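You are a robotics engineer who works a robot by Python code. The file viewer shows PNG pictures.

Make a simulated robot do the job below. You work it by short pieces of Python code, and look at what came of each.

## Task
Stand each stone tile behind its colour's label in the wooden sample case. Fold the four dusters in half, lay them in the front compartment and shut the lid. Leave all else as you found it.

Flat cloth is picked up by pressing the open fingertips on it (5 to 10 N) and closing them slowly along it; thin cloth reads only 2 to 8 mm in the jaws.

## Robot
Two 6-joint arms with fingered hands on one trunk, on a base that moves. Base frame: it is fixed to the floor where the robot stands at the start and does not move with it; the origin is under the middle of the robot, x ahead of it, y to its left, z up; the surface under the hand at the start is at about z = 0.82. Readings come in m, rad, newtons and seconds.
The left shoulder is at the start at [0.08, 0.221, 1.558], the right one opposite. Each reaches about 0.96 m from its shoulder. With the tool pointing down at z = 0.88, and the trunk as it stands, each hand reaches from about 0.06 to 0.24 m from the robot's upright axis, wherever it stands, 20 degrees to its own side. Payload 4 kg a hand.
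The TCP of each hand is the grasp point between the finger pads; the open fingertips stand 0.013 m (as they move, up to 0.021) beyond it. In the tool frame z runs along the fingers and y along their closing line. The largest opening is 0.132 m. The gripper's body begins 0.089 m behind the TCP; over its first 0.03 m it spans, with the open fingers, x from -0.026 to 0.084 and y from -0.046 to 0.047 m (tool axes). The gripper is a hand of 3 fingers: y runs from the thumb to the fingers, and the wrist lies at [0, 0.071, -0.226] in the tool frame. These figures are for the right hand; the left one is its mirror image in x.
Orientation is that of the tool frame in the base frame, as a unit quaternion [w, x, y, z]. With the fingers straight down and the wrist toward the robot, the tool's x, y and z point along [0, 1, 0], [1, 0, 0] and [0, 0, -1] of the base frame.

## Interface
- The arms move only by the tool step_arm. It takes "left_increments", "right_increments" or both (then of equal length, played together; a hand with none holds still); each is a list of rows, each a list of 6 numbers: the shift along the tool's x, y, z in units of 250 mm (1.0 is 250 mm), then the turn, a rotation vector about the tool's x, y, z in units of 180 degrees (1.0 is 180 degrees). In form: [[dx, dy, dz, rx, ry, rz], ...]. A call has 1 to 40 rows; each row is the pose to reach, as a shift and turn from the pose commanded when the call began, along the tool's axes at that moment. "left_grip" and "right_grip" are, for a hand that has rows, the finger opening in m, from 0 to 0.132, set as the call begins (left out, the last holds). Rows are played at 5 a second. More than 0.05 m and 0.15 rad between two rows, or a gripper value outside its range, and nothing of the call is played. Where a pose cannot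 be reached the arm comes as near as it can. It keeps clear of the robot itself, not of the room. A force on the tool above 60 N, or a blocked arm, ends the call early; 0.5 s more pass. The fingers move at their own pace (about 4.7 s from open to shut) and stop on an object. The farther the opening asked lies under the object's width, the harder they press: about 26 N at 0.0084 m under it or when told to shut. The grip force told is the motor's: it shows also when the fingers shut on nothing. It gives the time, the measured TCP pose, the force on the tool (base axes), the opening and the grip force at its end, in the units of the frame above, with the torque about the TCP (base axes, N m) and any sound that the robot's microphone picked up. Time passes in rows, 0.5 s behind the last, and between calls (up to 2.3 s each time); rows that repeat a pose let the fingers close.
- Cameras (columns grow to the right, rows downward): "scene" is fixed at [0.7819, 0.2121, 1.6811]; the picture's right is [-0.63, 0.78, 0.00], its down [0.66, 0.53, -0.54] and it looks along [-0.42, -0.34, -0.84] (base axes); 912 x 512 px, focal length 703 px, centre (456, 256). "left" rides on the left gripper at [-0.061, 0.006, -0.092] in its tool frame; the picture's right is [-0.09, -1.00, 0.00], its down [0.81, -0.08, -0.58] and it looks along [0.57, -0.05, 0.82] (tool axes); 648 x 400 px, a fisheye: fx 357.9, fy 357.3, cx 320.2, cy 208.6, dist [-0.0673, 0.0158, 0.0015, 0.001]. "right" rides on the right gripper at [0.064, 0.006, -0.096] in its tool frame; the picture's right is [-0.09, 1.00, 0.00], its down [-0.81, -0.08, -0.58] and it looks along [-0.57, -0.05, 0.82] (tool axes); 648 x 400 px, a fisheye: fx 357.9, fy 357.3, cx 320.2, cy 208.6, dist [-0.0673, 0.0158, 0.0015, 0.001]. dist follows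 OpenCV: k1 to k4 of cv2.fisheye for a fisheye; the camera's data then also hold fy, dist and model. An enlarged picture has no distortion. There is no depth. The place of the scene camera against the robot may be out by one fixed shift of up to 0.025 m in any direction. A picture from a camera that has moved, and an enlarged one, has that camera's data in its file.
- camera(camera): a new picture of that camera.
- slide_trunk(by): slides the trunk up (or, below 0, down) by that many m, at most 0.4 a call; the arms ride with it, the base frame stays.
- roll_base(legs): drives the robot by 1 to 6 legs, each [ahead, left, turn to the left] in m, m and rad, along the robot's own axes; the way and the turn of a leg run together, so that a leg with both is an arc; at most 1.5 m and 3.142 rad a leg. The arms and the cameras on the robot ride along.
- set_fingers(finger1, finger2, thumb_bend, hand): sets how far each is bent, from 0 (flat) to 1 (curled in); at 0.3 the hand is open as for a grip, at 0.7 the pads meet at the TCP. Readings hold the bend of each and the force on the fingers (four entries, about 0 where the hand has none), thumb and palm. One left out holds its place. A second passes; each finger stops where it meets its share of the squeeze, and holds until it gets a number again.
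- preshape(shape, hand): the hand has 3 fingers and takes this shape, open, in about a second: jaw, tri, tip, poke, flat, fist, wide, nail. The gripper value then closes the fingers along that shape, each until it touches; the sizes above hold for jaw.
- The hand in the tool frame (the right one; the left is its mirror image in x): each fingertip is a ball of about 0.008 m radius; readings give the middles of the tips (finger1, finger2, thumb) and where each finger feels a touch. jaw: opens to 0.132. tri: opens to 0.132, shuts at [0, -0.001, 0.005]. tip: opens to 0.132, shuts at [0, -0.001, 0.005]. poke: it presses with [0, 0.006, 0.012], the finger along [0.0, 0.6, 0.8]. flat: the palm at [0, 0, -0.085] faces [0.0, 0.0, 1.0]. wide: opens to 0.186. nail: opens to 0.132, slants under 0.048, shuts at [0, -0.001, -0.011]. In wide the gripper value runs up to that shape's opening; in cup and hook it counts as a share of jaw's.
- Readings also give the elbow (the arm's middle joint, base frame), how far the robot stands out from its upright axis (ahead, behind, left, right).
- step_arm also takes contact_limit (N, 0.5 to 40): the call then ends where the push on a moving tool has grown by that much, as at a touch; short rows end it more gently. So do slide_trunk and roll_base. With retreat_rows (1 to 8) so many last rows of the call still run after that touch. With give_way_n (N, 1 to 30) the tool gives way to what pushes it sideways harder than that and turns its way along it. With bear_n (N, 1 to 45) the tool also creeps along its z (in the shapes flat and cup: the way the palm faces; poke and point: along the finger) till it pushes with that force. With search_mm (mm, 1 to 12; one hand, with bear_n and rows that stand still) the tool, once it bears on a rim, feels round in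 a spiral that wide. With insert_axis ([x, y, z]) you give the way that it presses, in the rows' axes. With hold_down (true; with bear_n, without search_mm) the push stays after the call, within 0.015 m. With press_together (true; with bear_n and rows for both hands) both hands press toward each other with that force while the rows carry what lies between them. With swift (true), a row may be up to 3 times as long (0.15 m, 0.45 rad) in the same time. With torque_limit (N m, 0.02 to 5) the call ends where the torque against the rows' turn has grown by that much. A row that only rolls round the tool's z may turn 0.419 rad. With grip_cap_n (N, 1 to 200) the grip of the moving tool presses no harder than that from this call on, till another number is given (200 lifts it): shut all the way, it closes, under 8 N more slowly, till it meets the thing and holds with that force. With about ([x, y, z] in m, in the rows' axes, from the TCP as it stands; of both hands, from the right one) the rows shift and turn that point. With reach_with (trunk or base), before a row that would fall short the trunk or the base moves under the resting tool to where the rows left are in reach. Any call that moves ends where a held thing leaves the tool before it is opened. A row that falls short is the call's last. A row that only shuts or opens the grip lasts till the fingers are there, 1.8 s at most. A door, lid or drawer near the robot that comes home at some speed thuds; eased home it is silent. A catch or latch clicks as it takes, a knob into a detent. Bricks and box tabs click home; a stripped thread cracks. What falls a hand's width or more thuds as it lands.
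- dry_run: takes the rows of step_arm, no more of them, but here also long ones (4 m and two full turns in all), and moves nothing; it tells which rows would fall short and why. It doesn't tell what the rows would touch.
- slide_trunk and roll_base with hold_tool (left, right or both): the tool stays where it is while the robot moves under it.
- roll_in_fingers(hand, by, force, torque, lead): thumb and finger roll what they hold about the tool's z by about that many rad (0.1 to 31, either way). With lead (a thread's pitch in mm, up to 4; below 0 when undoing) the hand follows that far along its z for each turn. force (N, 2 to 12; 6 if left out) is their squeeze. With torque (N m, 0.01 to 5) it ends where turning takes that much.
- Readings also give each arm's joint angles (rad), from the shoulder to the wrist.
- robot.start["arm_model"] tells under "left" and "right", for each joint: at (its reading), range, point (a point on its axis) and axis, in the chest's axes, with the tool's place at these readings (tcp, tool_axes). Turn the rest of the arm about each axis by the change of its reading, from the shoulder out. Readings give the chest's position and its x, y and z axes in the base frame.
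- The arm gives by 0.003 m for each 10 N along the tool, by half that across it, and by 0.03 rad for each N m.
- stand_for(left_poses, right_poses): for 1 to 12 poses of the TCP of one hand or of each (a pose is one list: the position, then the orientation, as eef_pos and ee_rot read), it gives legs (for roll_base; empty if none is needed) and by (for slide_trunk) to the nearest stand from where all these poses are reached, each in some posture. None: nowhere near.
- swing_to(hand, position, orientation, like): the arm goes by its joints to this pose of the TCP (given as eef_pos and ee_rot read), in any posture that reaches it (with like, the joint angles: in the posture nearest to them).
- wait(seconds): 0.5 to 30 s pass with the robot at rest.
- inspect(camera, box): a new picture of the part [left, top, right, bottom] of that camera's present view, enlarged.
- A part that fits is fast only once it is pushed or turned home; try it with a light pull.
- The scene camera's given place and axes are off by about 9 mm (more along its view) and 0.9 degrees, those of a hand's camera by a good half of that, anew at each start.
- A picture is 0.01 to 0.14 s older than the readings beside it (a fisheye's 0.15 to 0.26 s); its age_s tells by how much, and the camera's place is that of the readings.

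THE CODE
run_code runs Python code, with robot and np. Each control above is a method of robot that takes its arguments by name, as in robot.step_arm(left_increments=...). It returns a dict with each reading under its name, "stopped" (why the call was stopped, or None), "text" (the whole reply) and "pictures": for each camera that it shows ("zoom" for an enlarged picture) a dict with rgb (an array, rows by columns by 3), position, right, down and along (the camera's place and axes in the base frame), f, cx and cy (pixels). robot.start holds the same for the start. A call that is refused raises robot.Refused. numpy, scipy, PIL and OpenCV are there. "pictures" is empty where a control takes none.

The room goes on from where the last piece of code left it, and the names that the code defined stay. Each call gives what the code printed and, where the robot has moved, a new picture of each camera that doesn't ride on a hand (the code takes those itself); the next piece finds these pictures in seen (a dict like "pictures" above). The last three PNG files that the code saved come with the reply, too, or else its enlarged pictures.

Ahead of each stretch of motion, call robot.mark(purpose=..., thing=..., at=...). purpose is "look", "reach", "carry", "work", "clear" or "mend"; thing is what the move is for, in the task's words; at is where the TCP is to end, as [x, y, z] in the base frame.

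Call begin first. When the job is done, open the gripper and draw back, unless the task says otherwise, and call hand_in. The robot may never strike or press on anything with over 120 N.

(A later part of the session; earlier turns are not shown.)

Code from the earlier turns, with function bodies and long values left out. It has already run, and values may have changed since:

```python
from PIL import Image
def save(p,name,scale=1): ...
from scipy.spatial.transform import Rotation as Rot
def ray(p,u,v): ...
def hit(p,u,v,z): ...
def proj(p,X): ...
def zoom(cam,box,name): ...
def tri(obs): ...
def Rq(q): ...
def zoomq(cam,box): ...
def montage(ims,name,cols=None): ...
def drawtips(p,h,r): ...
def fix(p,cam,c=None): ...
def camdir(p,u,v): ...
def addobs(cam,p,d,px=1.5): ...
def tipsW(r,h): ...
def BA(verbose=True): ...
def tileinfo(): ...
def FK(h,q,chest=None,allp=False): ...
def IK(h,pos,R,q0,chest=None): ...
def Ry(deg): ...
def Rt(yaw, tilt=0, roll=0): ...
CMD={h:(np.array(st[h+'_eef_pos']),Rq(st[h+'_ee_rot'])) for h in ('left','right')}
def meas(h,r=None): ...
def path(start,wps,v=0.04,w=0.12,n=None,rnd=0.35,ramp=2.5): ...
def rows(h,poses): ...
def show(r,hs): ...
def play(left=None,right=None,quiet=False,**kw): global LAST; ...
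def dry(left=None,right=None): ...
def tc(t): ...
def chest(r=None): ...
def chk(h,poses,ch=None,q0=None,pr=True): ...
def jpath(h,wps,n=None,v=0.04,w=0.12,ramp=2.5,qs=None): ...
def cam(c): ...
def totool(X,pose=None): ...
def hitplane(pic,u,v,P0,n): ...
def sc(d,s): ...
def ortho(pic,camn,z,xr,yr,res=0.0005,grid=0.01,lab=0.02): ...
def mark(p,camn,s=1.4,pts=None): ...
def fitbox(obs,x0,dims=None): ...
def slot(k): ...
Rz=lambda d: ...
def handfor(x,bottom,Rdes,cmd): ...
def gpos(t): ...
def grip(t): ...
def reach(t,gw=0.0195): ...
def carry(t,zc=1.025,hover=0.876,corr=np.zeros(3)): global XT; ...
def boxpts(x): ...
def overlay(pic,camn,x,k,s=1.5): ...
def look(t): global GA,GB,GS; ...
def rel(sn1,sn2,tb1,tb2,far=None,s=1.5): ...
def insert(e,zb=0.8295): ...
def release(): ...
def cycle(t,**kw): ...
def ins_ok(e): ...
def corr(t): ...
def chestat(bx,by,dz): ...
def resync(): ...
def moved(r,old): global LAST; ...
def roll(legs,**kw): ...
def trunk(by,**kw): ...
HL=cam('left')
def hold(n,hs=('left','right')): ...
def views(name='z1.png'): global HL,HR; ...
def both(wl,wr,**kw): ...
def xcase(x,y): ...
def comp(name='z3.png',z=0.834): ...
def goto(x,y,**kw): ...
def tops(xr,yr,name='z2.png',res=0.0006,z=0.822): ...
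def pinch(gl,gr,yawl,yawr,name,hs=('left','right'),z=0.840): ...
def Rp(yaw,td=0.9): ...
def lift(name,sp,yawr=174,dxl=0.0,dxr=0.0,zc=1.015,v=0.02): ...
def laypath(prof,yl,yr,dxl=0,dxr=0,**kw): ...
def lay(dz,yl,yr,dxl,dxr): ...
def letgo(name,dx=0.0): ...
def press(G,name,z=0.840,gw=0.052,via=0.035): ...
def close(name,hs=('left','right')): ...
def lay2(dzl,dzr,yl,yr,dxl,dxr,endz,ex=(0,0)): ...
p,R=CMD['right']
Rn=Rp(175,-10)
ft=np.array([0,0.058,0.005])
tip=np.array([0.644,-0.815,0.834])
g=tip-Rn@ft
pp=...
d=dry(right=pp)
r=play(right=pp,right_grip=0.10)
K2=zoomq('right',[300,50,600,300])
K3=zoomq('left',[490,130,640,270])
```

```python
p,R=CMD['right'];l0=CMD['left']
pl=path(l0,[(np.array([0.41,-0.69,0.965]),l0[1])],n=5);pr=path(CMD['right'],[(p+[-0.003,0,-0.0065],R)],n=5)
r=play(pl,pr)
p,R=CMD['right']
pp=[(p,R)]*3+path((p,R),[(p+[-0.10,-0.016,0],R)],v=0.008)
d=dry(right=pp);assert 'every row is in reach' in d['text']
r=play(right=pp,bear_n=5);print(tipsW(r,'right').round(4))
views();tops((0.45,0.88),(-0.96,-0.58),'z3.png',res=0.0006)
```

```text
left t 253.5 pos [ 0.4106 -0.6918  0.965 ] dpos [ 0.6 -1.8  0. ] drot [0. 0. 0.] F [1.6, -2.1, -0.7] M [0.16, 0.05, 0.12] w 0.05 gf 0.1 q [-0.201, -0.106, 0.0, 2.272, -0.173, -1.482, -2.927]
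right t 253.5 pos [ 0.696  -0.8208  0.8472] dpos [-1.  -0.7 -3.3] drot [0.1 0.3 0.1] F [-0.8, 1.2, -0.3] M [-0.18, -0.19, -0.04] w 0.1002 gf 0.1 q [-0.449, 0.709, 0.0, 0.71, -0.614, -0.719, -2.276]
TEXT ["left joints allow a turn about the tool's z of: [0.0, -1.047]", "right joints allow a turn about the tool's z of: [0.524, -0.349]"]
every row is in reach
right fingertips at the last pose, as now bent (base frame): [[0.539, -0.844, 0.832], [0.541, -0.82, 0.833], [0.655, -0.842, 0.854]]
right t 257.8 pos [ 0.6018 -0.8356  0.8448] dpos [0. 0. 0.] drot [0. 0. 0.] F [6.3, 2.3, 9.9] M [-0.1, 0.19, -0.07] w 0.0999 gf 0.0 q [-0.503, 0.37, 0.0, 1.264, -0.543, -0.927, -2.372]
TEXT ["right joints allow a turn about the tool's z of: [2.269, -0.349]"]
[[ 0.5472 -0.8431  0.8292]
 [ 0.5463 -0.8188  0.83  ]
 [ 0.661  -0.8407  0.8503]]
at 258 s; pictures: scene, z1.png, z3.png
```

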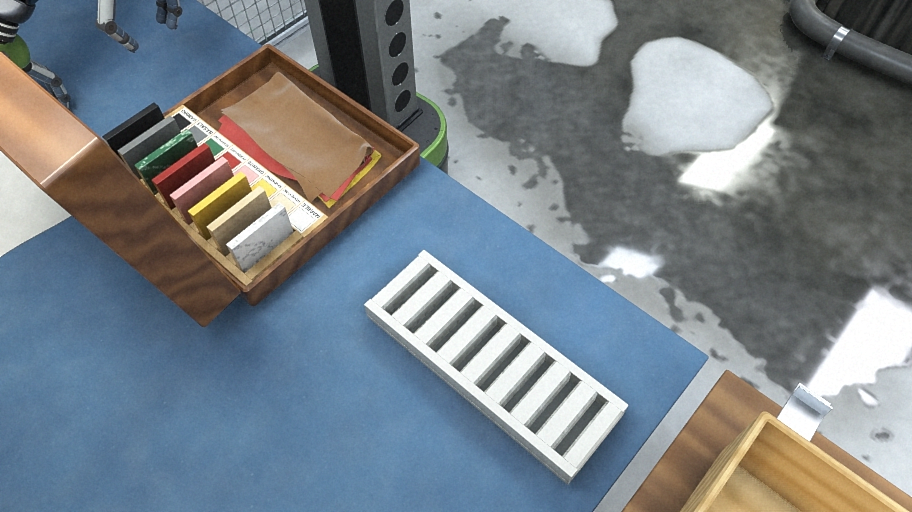

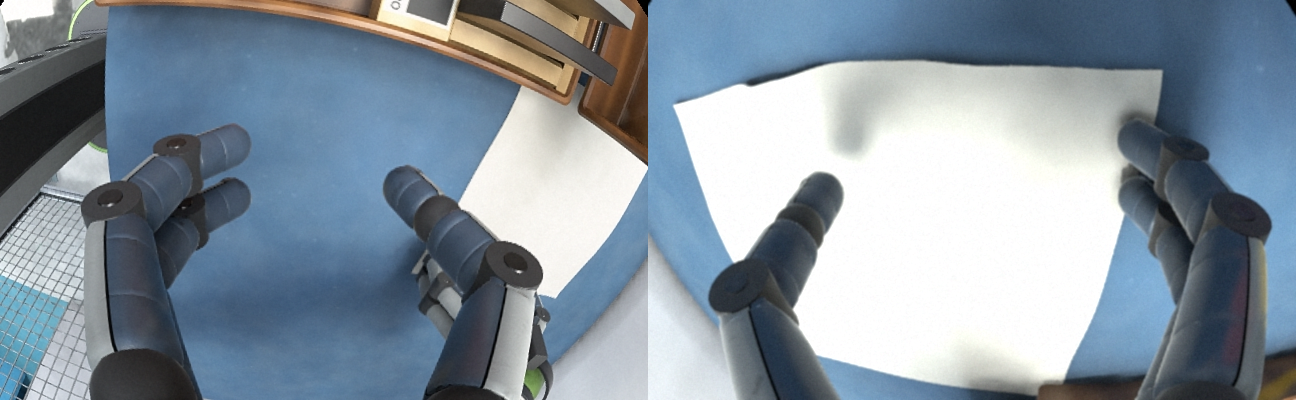

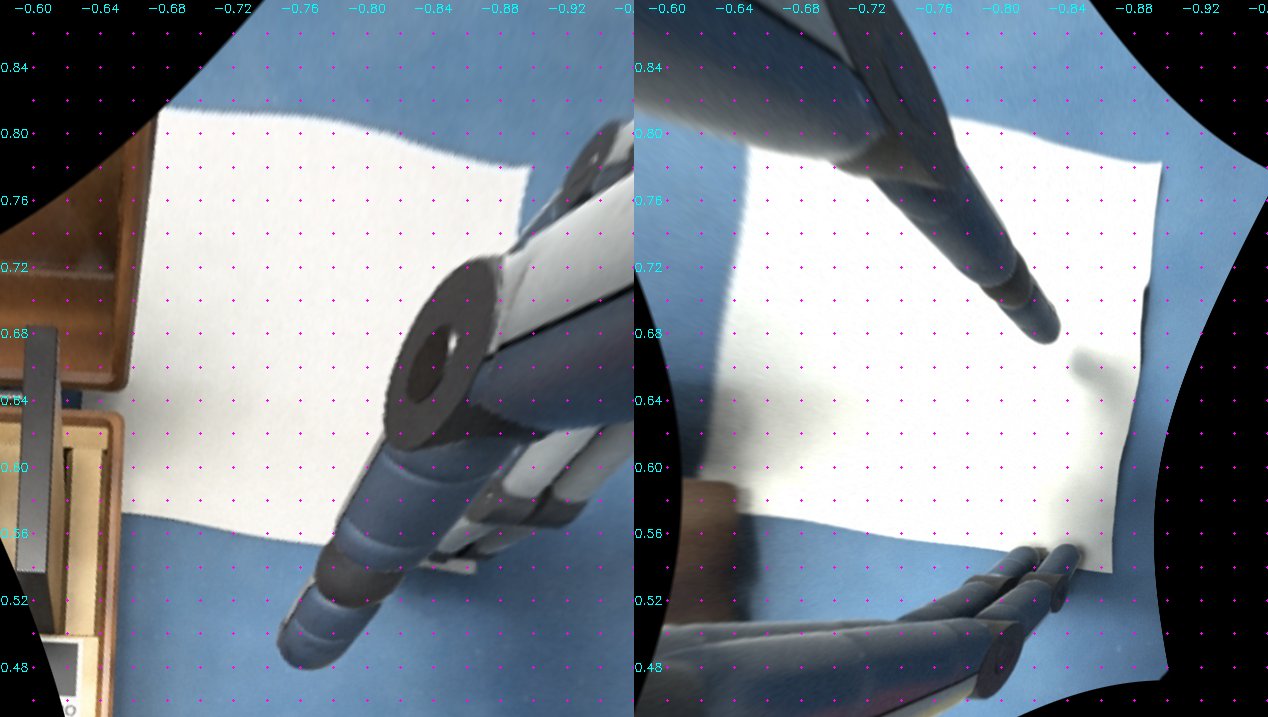

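```python
p,R=CMD['right']
pp=path((p,R),[(p+[-0.148,-0.092,0],R)],v=0.011)
d=dry(right=pp);assert 'every row is in reach' in d['text']
robot.mark(purpose='carry',thing='white duster',at=[float(v) for v in pp[-1][0]])
r=play(right=pp,bear_n=6);print(tipsW(r,'right').round(4))
views();tops((0.34,0.74),(-1.04,-0.64),'z3.png',res=0.0006)
```

```text
every row is in reach
right fingertips at the last pose, as now bent (base frame): [[0.394, -0.936, 0.822], [0.394, -0.912, 0.823], [0.508, -0.934, 0.844]]
right t 262.3 pos [ 0.45   -0.9266  0.8428] dpos [0. 0. 0.] drot [0. 0. 0.] F [0.7, 4.1, 9.7] M [0.02, 0.39, -0.22] w 0.1023 gf 0.2 q [-0.48, -0.11, 0.0, 1.857, -0.482, -1.021, -2.463]
TEXT ["right joints allow a turn about the tool's z of: [1.571, -0.349]"]
[[ 0.3782 -0.9323  0.8287]
 [ 0.3974 -0.9101  0.8292]
 [ 0.5092 -0.9318  0.8479]]
at 262 s; pictures: scene, z1.png, z3.png
```

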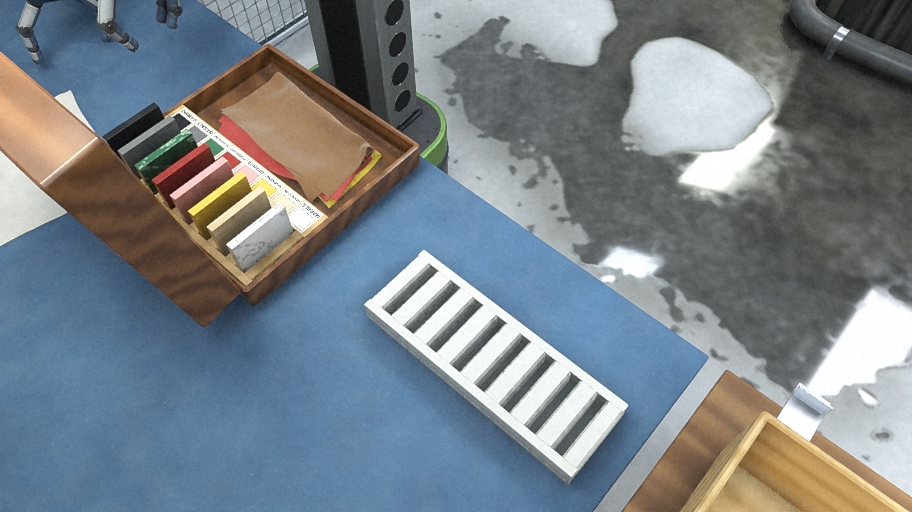

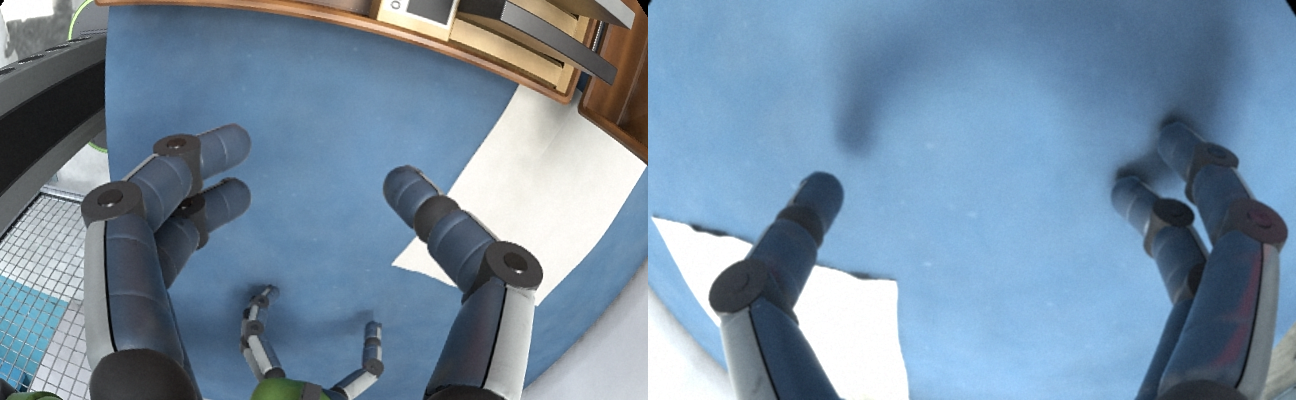

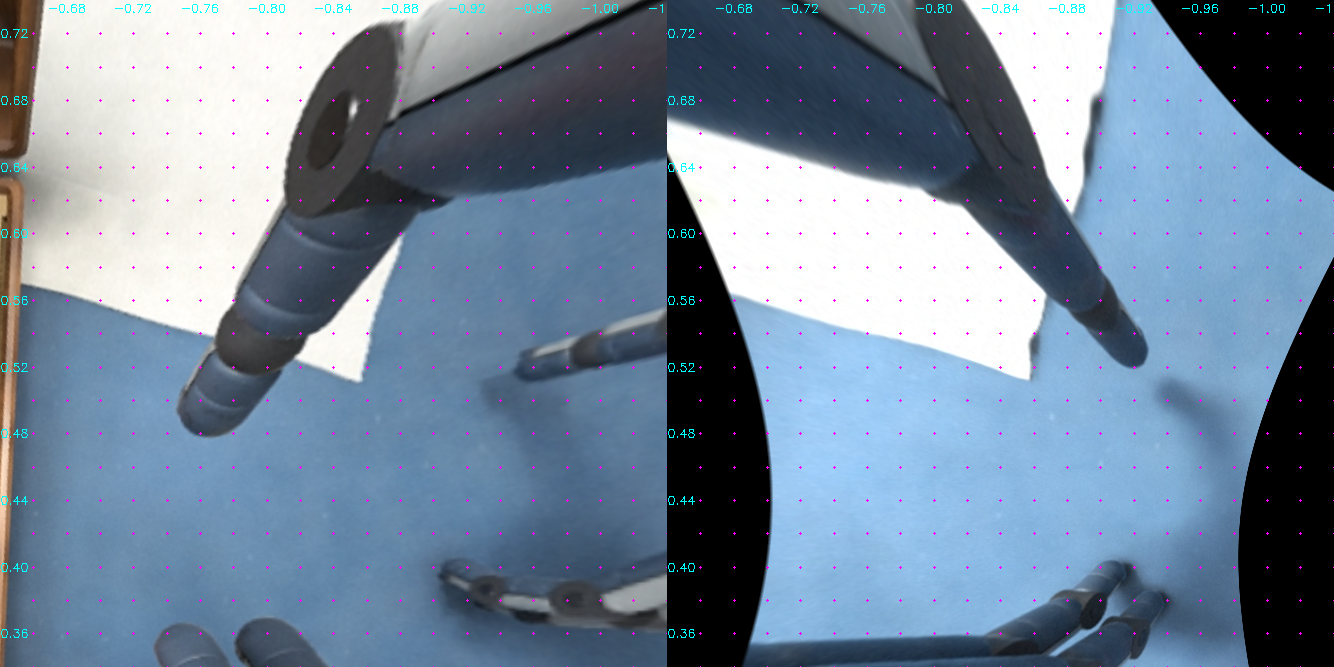

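```python
K1=zoomq('left',[490,60,620,180]);K2=zoomq('right',[170,330,330,400]);montage([K1,K2],'z1.png')
K3=zoomq('right',[100,300,400,400]);save(K3,'z2.png',1.5)
Sn=cam('scene')
Image.fromarray(np.hstack([ortho(Sn,'scene',0.822,(0.48,0.88),(-0.96,-0.56),res=0.0006,grid=0.02,lab=0.04),ortho(HL,'left',0.822,(0.48,0.88),(-0.96,-0.56),res=0.0006,grid=0.02,lab=0.04)])).save('z3.png')
```

```text
at 262 s; pictures: z1.png, z2.png, z3.png
```

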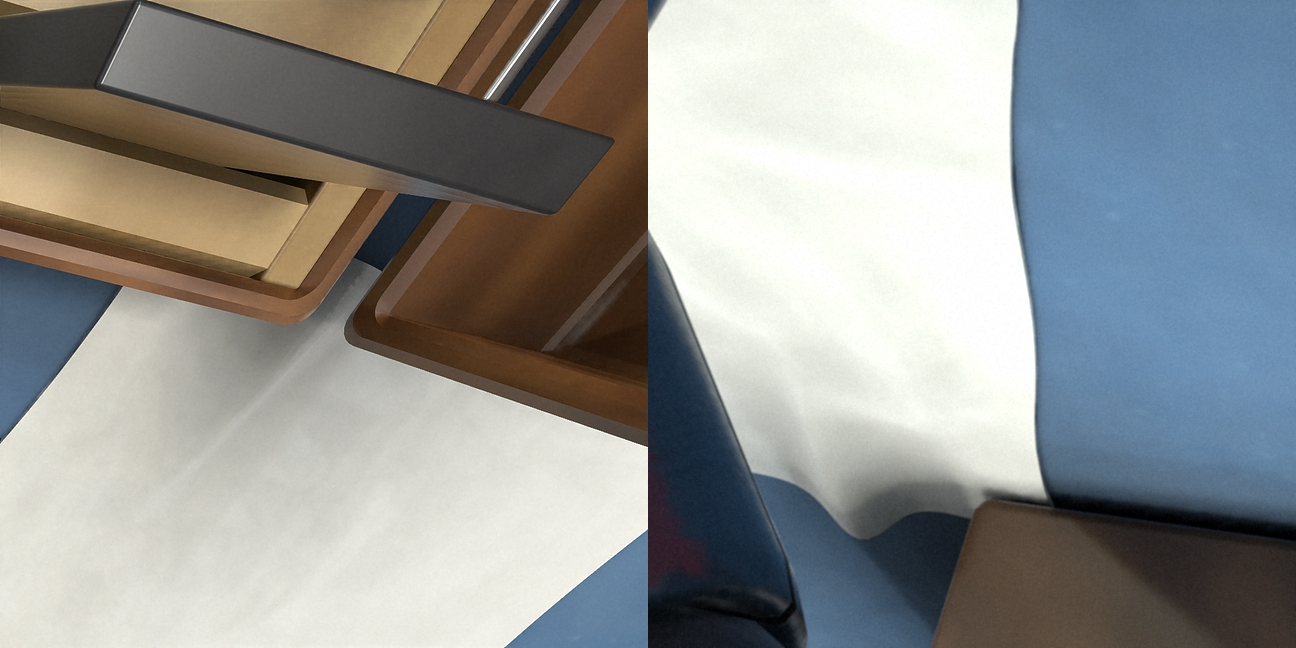

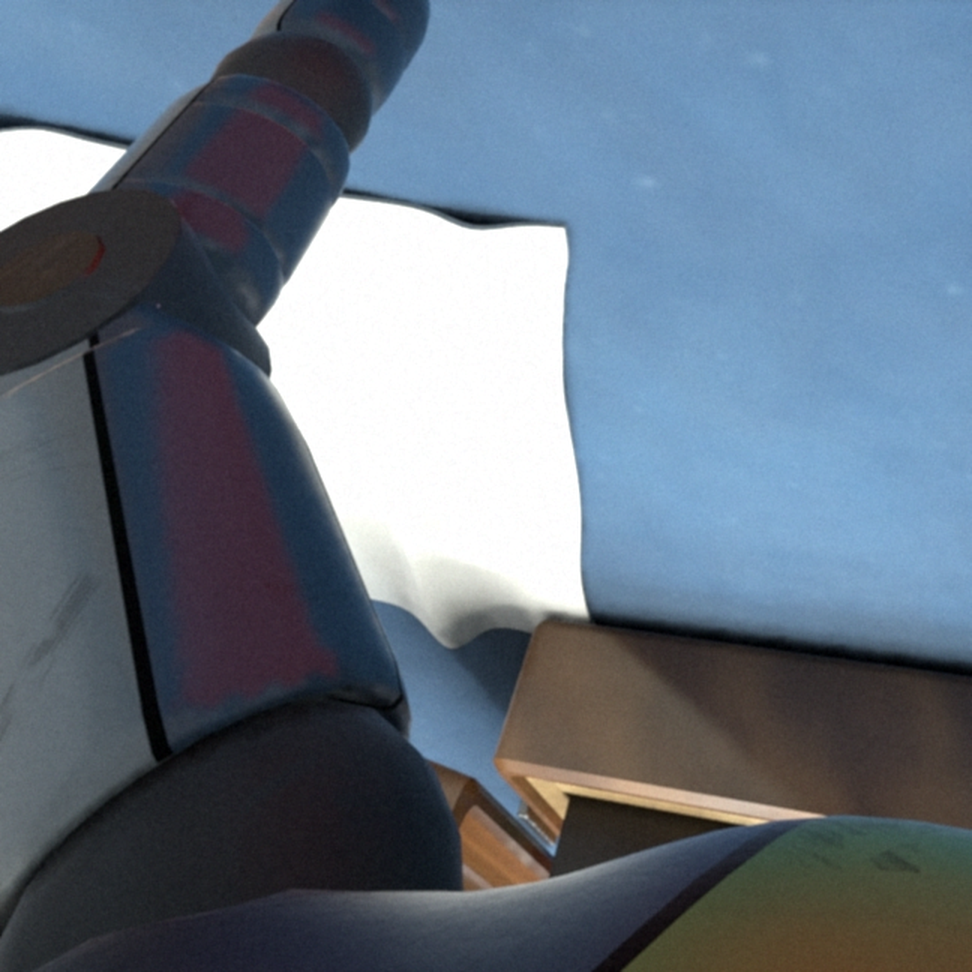

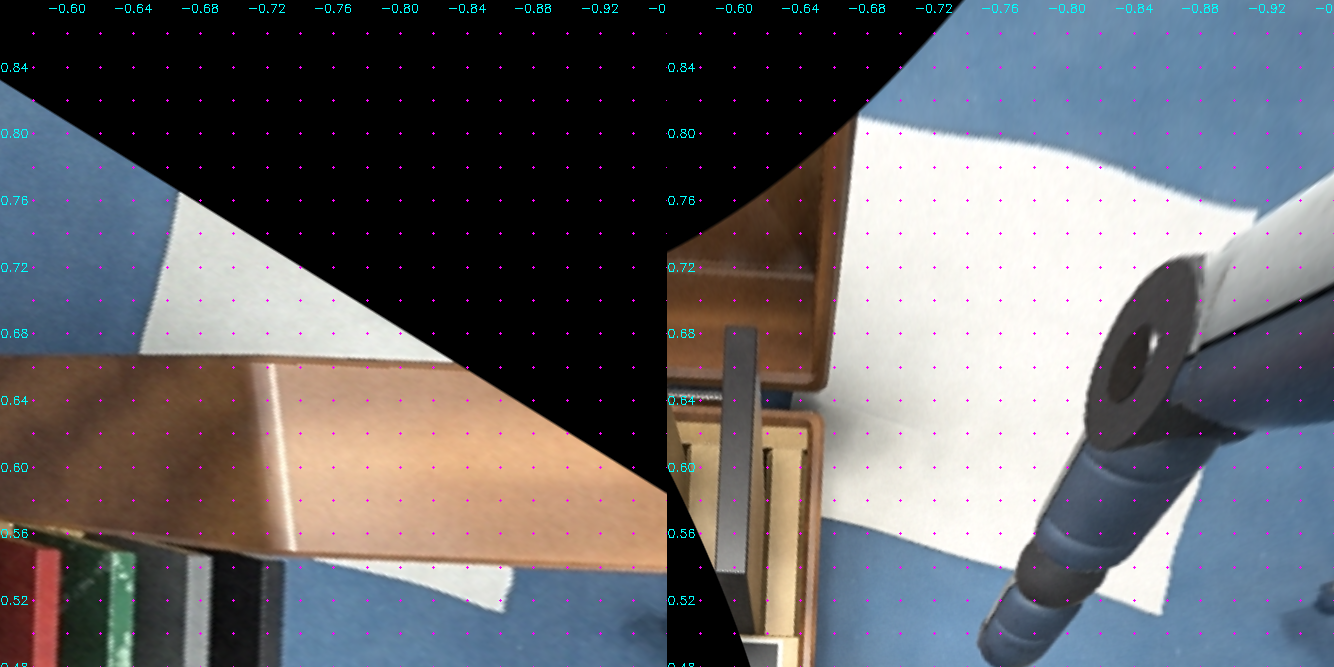

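```python
p,R=CMD['right'];Rn=Rp(166.5,-0.2);g=np.array([0.641,-0.856,0.840])
robot.mark(purpose='reach',thing='white duster',at=[0.641,-0.856,0.835])
pp=path(CMD['right'],[(p+[0.005,0,0.03],R),(g+[-0.02,-0.005,0.035],Rn),(g+[0,0,0.02],Rn),(g,Rn)],v=0.03)
d=dry(right=pp);assert 'every row is in reach' in d['text']
r0=play(right=pp,right_grip=0.072);print(r0['right_fingertips'])
r=play(**hold(4,('right',)),bear_n=7)
print('dF',(np.array(r['right_force'])-r0['right_force']).round(1),'dM',(np.array(r['right_moment'])-r0['right_moment']).round(2),tipsW(r,'right').round(4))
views();tops((0.48,0.88),(-0.96,-0.58),'z3.png',res=0.0006)
```

```text
every row is in reach
right fingertips at the last pose, as now bent (base frame): [[0.569, -0.853, 0.832], [0.59, -0.833, 0.83], [0.698, -0.872, 0.833]]
right t 265.1 pos [ 0.64   -0.8577  0.836 ] dpos [-1.  -1.7 -4. ] drot [-0.3 -0.6  0.2] F [-1.5, 1.4, 0.0] M [-0.19, -0.23, -0.01] w 0.0721 gf 0.0 q [-0.426, 0.578, 0.0, 0.948, -0.504, -0.99, -2.316]
TEXT ["right joints allow a turn about the tool's z of: [0.873, -0.349]"]
[[0.0121, 0.0444, 0.0062], [-0.012, 0.0437, 0.0049], [0.0003, -0.0448, 0.0035]]
right t 266.1 pos [ 0.6406 -0.8578  0.8351] dpos [0. 0. 0.] drot [0. 0. 0.] F [-1.8, 1.3, 6.5] M [-0.17, 0.14, 0.01] w 0.0724 gf 0.1 q [-0.424, 0.586, 0.0, 0.932, -0.497, -0.984, -2.318]
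TEXT ["right joints allow a turn about the tool's z of: [0.698, -0.349]"]
dF [-0.3 -0.1  6.5] dM [0.02 0.37 0.02] [[ 0.5946 -0.8588  0.8297]
 [ 0.6009 -0.8361  0.8299]
 [ 0.6841 -0.8684  0.8319]]
at 266 s; pictures: scene, z1.png, z3.png
```

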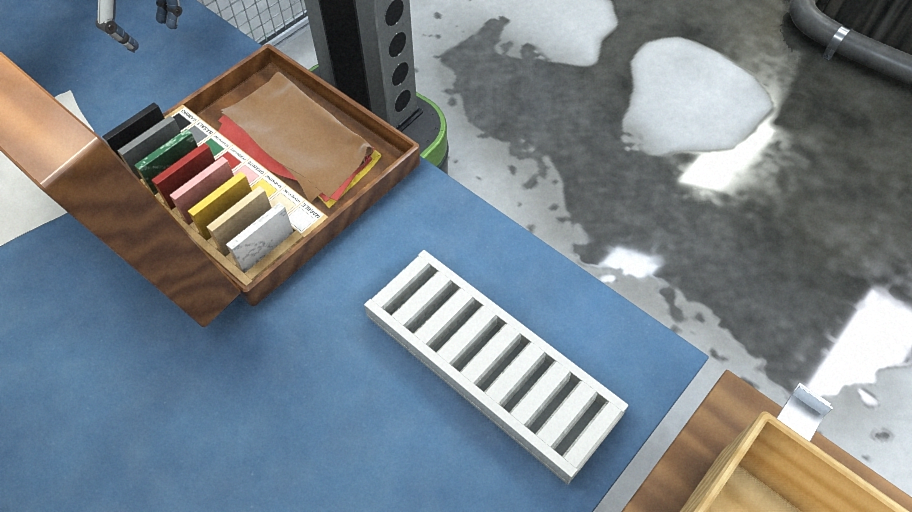

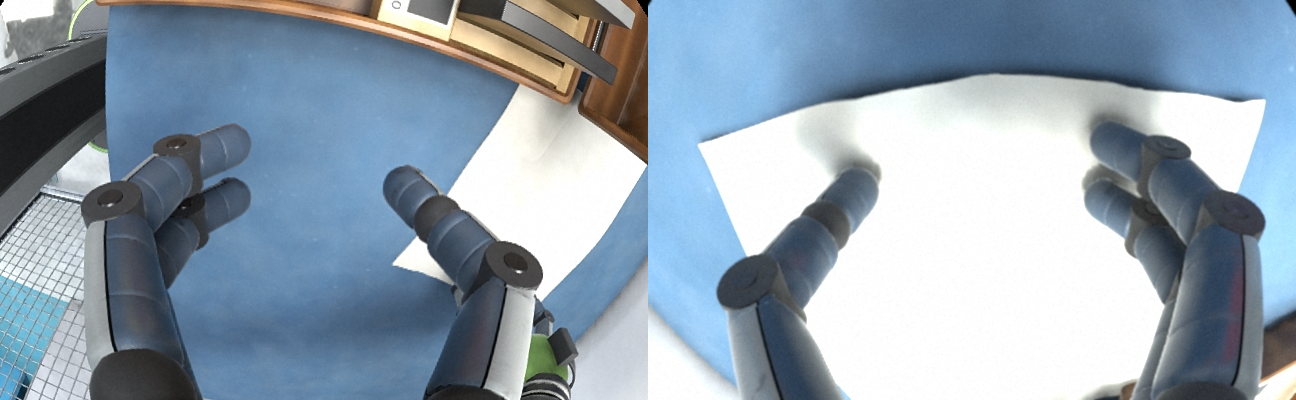

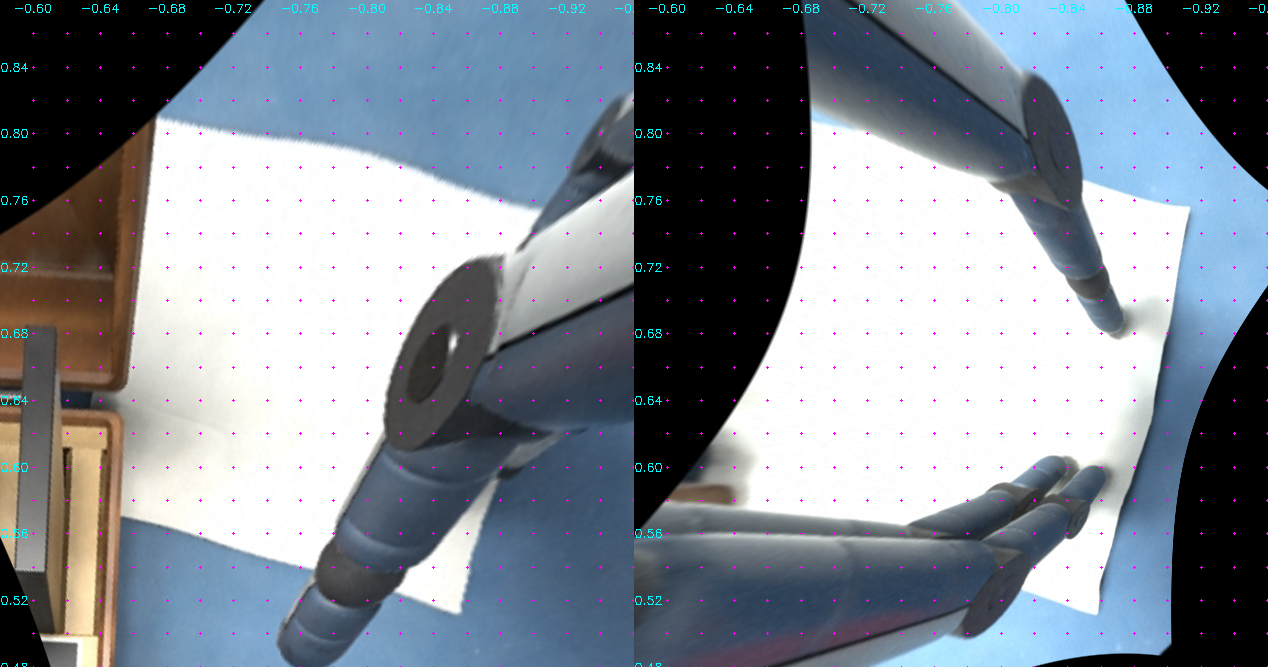

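```python
p,R=CMD['right'];Rn=Rot.from_rotvec(np.radians(1.1)*(Rz(-13.5)@[0,1,0])).as_matrix()@R
r=play(right=[(p+[0,0,-0.0005],Rn)]*3,bear_n=8)
print('dF',(np.array(r['right_force'])-r0['right_force']).round(1),'dM',(np.array(r['right_moment'])-r0['right_moment']).round(2),tipsW(r,'right').round(4))
```

```text
right t 267.1 pos [ 0.6409 -0.8577  0.8349] dpos [0. 0. 0.] drot [0. 0. 0.] F [-2.2, -1.3, 8.1] M [-0.07, -0.16, 0.04] w 0.0718 gf 0.1 q [-0.419, 0.599, 0.0, 0.913, -0.483, -0.988, -2.327]
TEXT ["right joints allow a turn about the tool's z of: [0.698, -0.349]"]
dF [-0.7 -2.7  8.1] dM [0.12 0.07 0.05] [[ 0.5956 -0.8594  0.8307]
 [ 0.6006 -0.8358  0.8289]
 [ 0.6844 -0.8682  0.831 ]]
at 267 s; pictures: scene
```

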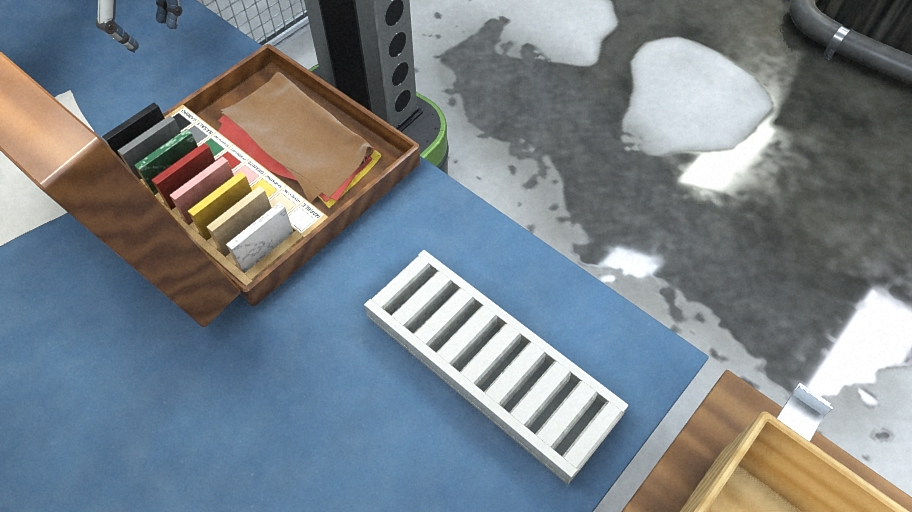

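```python
robot.mark(purpose='work',thing='white duster',at=[0.641,-0.858,0.835])
r=play(**hold(14,('right',)),bear_n=8,right_grip=0.0);print(r['right_fingertips'])
views();tops((0.48,0.88),(-0.96,-0.58),'z3.png',res=0.0006)
K2=zoomq('right',[250,60,430,260]);save(K2,'z2.png')
```

```text
right t 271.2 pos [ 0.6402 -0.857   0.8324] dpos [0. 0. 0.] drot [0. 0. 0.] F [-3.5, 1.2, 7.4] M [-0.15, -0.19, -0.02] w 0.0089 gf 26.0 q [-0.421, 0.599, 0.0, 0.904, -0.49, -0.981, -2.318]
TEXT ["right joints allow a turn about the tool's z of: [0.698, -0.349]"]
[[0.0115, 0.0073, 0.0019], [-0.012, 0.0074, 0.0025], [0.0003, -0.0024, -0.0019]]
at 272 s; pictures: scene, z1.png, z3.png, z2.png
```

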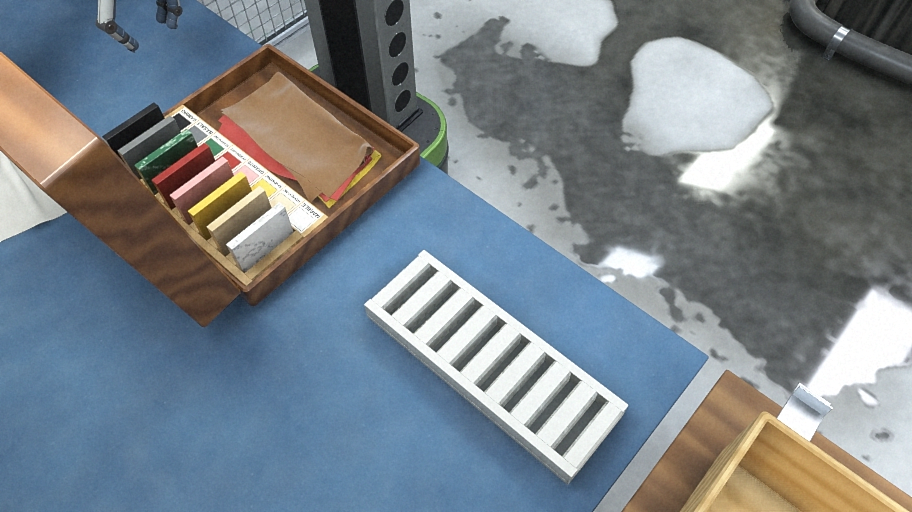

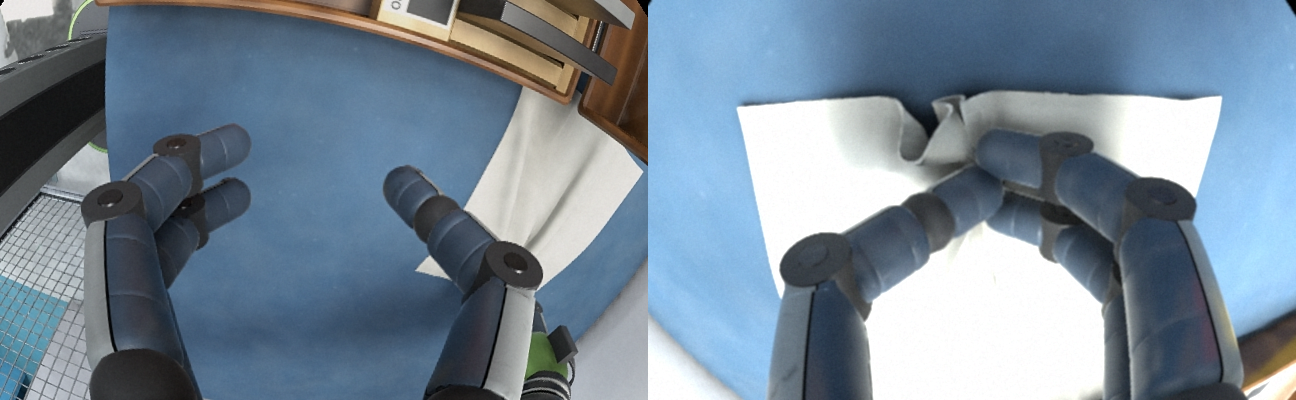

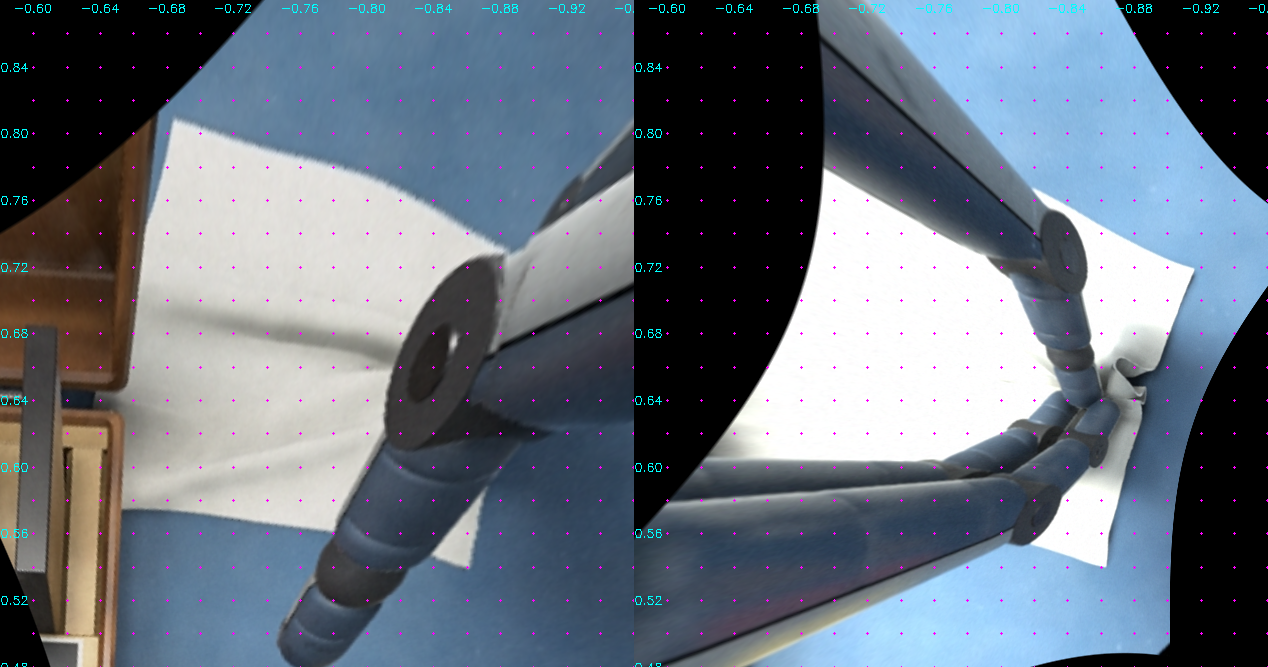

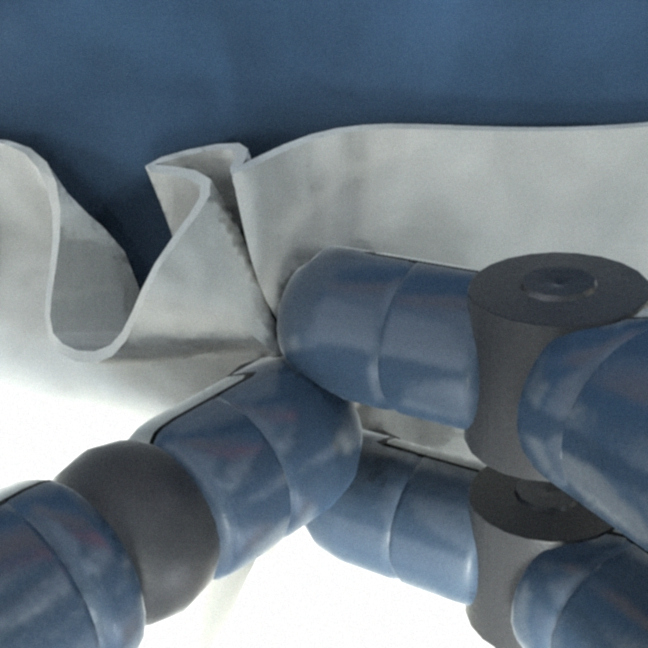

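```python
p,R=CMD['right'];u=np.array([0.22,-0.975,0])
robot.mark(purpose='carry',thing='white duster',at=[float(v) for v in p+0.055*u+[0,0,0.006]])
pp=[(p+[0,0,0.004],R),(p+[0,0,0.007]+0.002*u,R)]+path((p+[0,0,0.007]+0.002*u,R),[(p+[0,0,0.008]+0.055*u,R)],v=0.004,ramp=1.5)
d=dry(right=pp);assert 'every row is in reach' in d['text']
r=play(right=pp,contact_limit=20);print(r['right_fingertips'])
views();tops((0.48,0.88),(-0.98,-0.58),'z3.png',res=0.0006)
K2=zoomq('right',[250,60,430,260]);K1=zoomq('left',[490,60,620,180]);montage([K1,K2],'z2.png')
```

```text
every row is in reach
right fingertips at the last pose, as now bent (base frame): [[0.643, -0.922, 0.835], [0.648, -0.898, 0.834], [0.654, -0.912, 0.838]]
right t 276.6 pos [ 0.6519 -0.9115  0.8371] dpos [-0.4 -0.9 -3.3] drot [-0.1  0.1  0. ] F [-0.6, 0.2, 2.0] M [0.04, 0.02, 0.02] w 0.0 gf 11.8 q [-0.326, 0.557, 0.0, 0.991, -0.422, -0.979, -2.445]
TEXT ["right joints allow a turn about the tool's z of: [0.873, -0.349]"]
[[0.0118, 0.0037, 0.0056], [-0.012, 0.0044, 0.006], [0.0005, -0.0022, 0.0041]]
at 280 s; pictures: scene, z1.png, z3.png, z2.png
```

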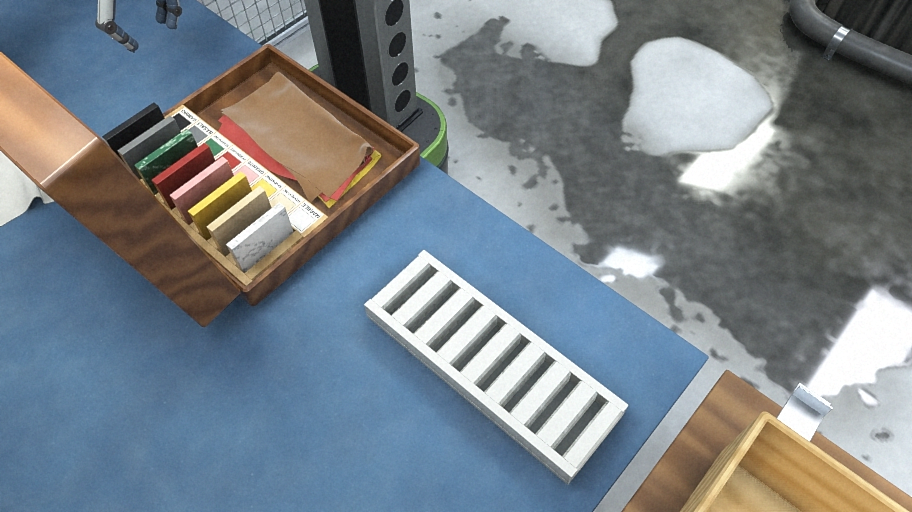

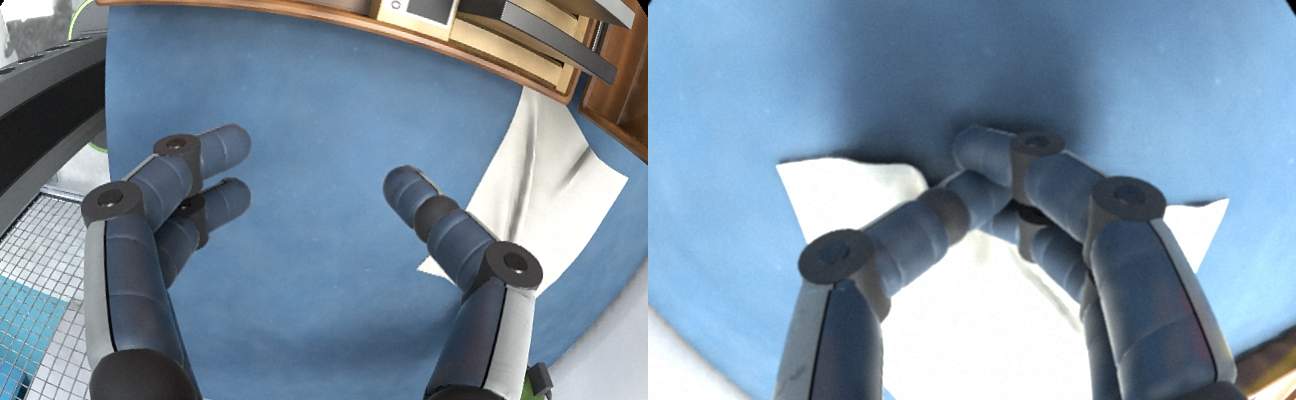

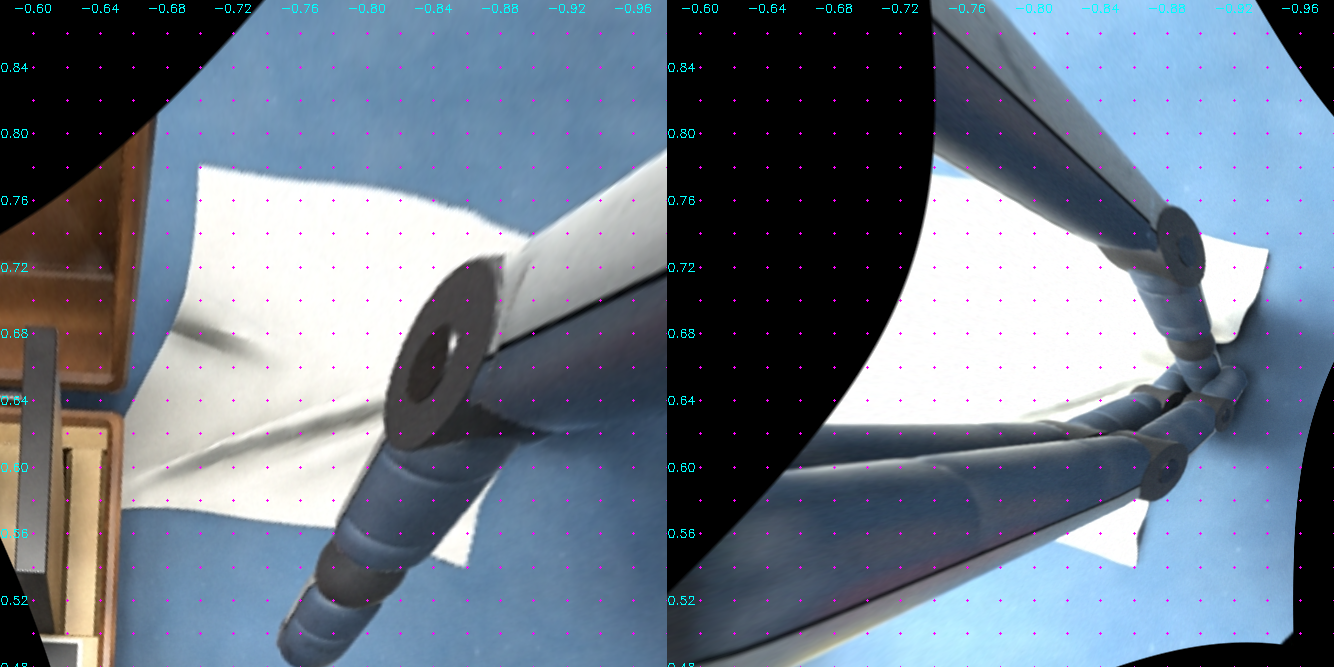

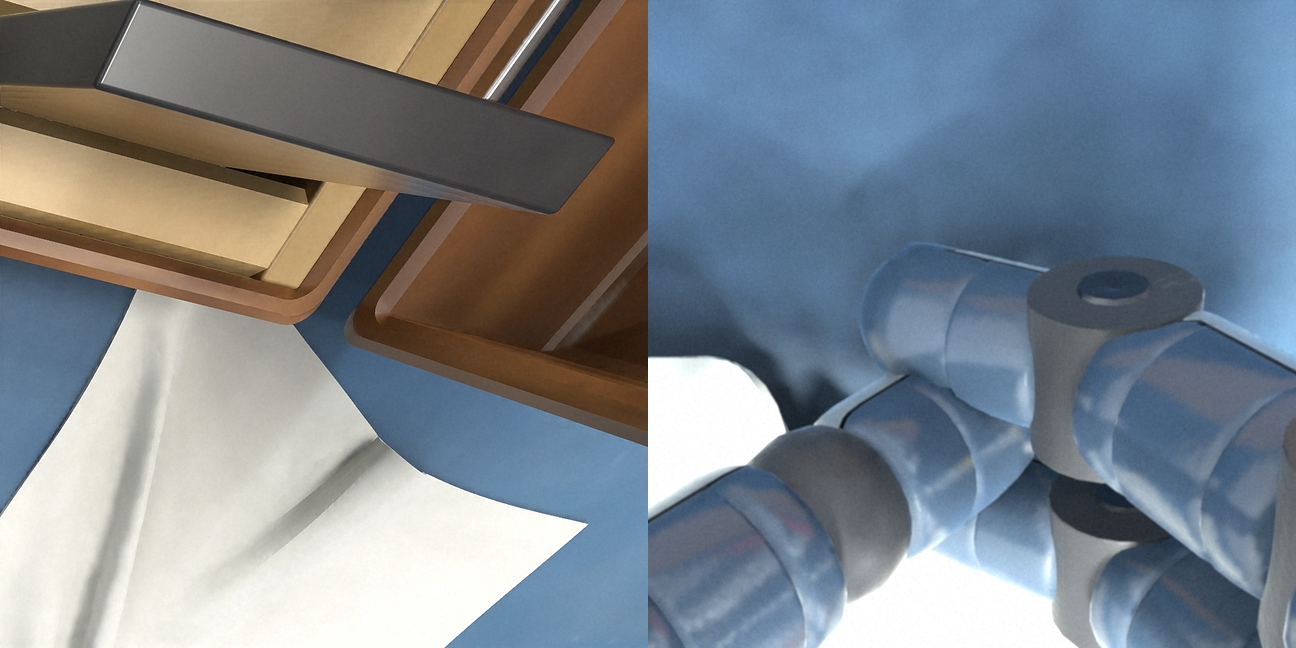

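```python
K1=zoomq('left',[540,20,648,200]);
def lidpt(s,d,y):
    """point on the open lid: s along it from the hinge, d deep from its rim"""
    a=np.radians(8);x0=0.6128+np.tan(np.radians(2.1))*(y+0.30)
    return np.array([x0+s*np.sin(a)+d*np.cos(a),y,0.878+s*np.cos(a)-d*np.sin(a)])
pts={'%g'%s+n:lidpt(s,0,y) for s in (0,0.03,0.06,0.09) for n,y in (('o',-0.645),('i',-0.637))}
Image.fromarray(mark(K1,'left',1.5,pts)).save('z1.png')
RG=Rt(-92,45);gl=lidpt(0.12,0.022,-0.642);print(gl,RG.round(2))
prel=gl-0.05*RG[:,2]
pl=jpath('left',[(prel,RG)],qs=[[0,0.2,0,1.8,-0.9,-1.2,-1.8]])
Q,E=chk('left',pl);print(np.array([x for x,R in pl])[::2].round(3).tolist())
print([ (x+R@[-0.084,0.006,-0.1]).round(3).tolist() for x,R in pl[::3]])
Rn=Rp(172,-10);tip=np.array([0.566,-0.838,0.834]);gr=tip-Rn@np.array([0,0.058,0.005]);print(gr)
p,R=CMD['right']
pr=path(CMD['right'],[(p+[0,0,0.035],R),(gr+[0,-0.02,0.04],Rn),(gr+[0,0,0.014],Rn)],n=len(pl))
chk('right',pr);d=dry(pl,pr)
print([x.round(3) for x in FK('left',Q[-1],chest(),True)[2][3:]])
```

```text
[ 0.6387461  -0.642       0.99377036] [[ 0.71 -0.02  0.71]
 [-0.03 -1.    0.  ]
 [ 0.71 -0.02 -0.71]]
left min [-0.19 -0.1   0.    1.96 -0.83 -1.49 -2.91] max [-0.18  0.15  0.    2.27 -0.18 -1.47 -1.33] err 0.0 at 0 step 0.11 end [-0.19  0.15  0.    1.96 -0.83 -1.47 -1.33]
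[[0.412, -0.69, 0.965], [0.427, -0.691, 0.965], [0.45, -0.691, 0.966], [0.476, -0.689, 0.97], [0.505, -0.684, 0.977], [0.534, -0.675, 0.988], [0.564, -0.664, 1.002], [0.593, -0.649, 1.021], [0.603, -0.642, 1.029]]
[[0.398, -0.607, 1.065], [0.397, -0.608, 1.056], [0.402, -0.615, 1.049], [0.417, -0.626, 1.042], [0.442, -0.637, 1.039], [0.471, -0.645, 1.04]]
[ 0.62169473 -0.84607204  0.84889762]
right min [-0.48  0.4   0.    1.   -0.55 -1.08 -2.49] max [-0.33  0.56  0.    1.33 -0.4  -0.96 -2.36] err 0.0 at 16 step 0.04 end [-0.48  0.41  0.    1.25 -0.55 -0.96 -2.36]
every row is in reach
left fingertips at the last pose, as now bent (base frame): [[0.598, -0.677, 1.017], [0.615, -0.678, 1.034], [0.607, -0.61, 1.028]]
right fingertips at the last pose, as now bent (base frame): [[0.621, -0.859, 0.854], [0.623, -0.835, 0.855], [0.621, -0.847, 0.858]]
[array([ 0.131, -0.656,  1.044]), array([ 0.243, -0.677,  1.068]), array([ 0.438, -0.712,  1.189]), array([ 0.477, -0.667,  1.152])]
at 283 s; pictures: scene, z1.png
```

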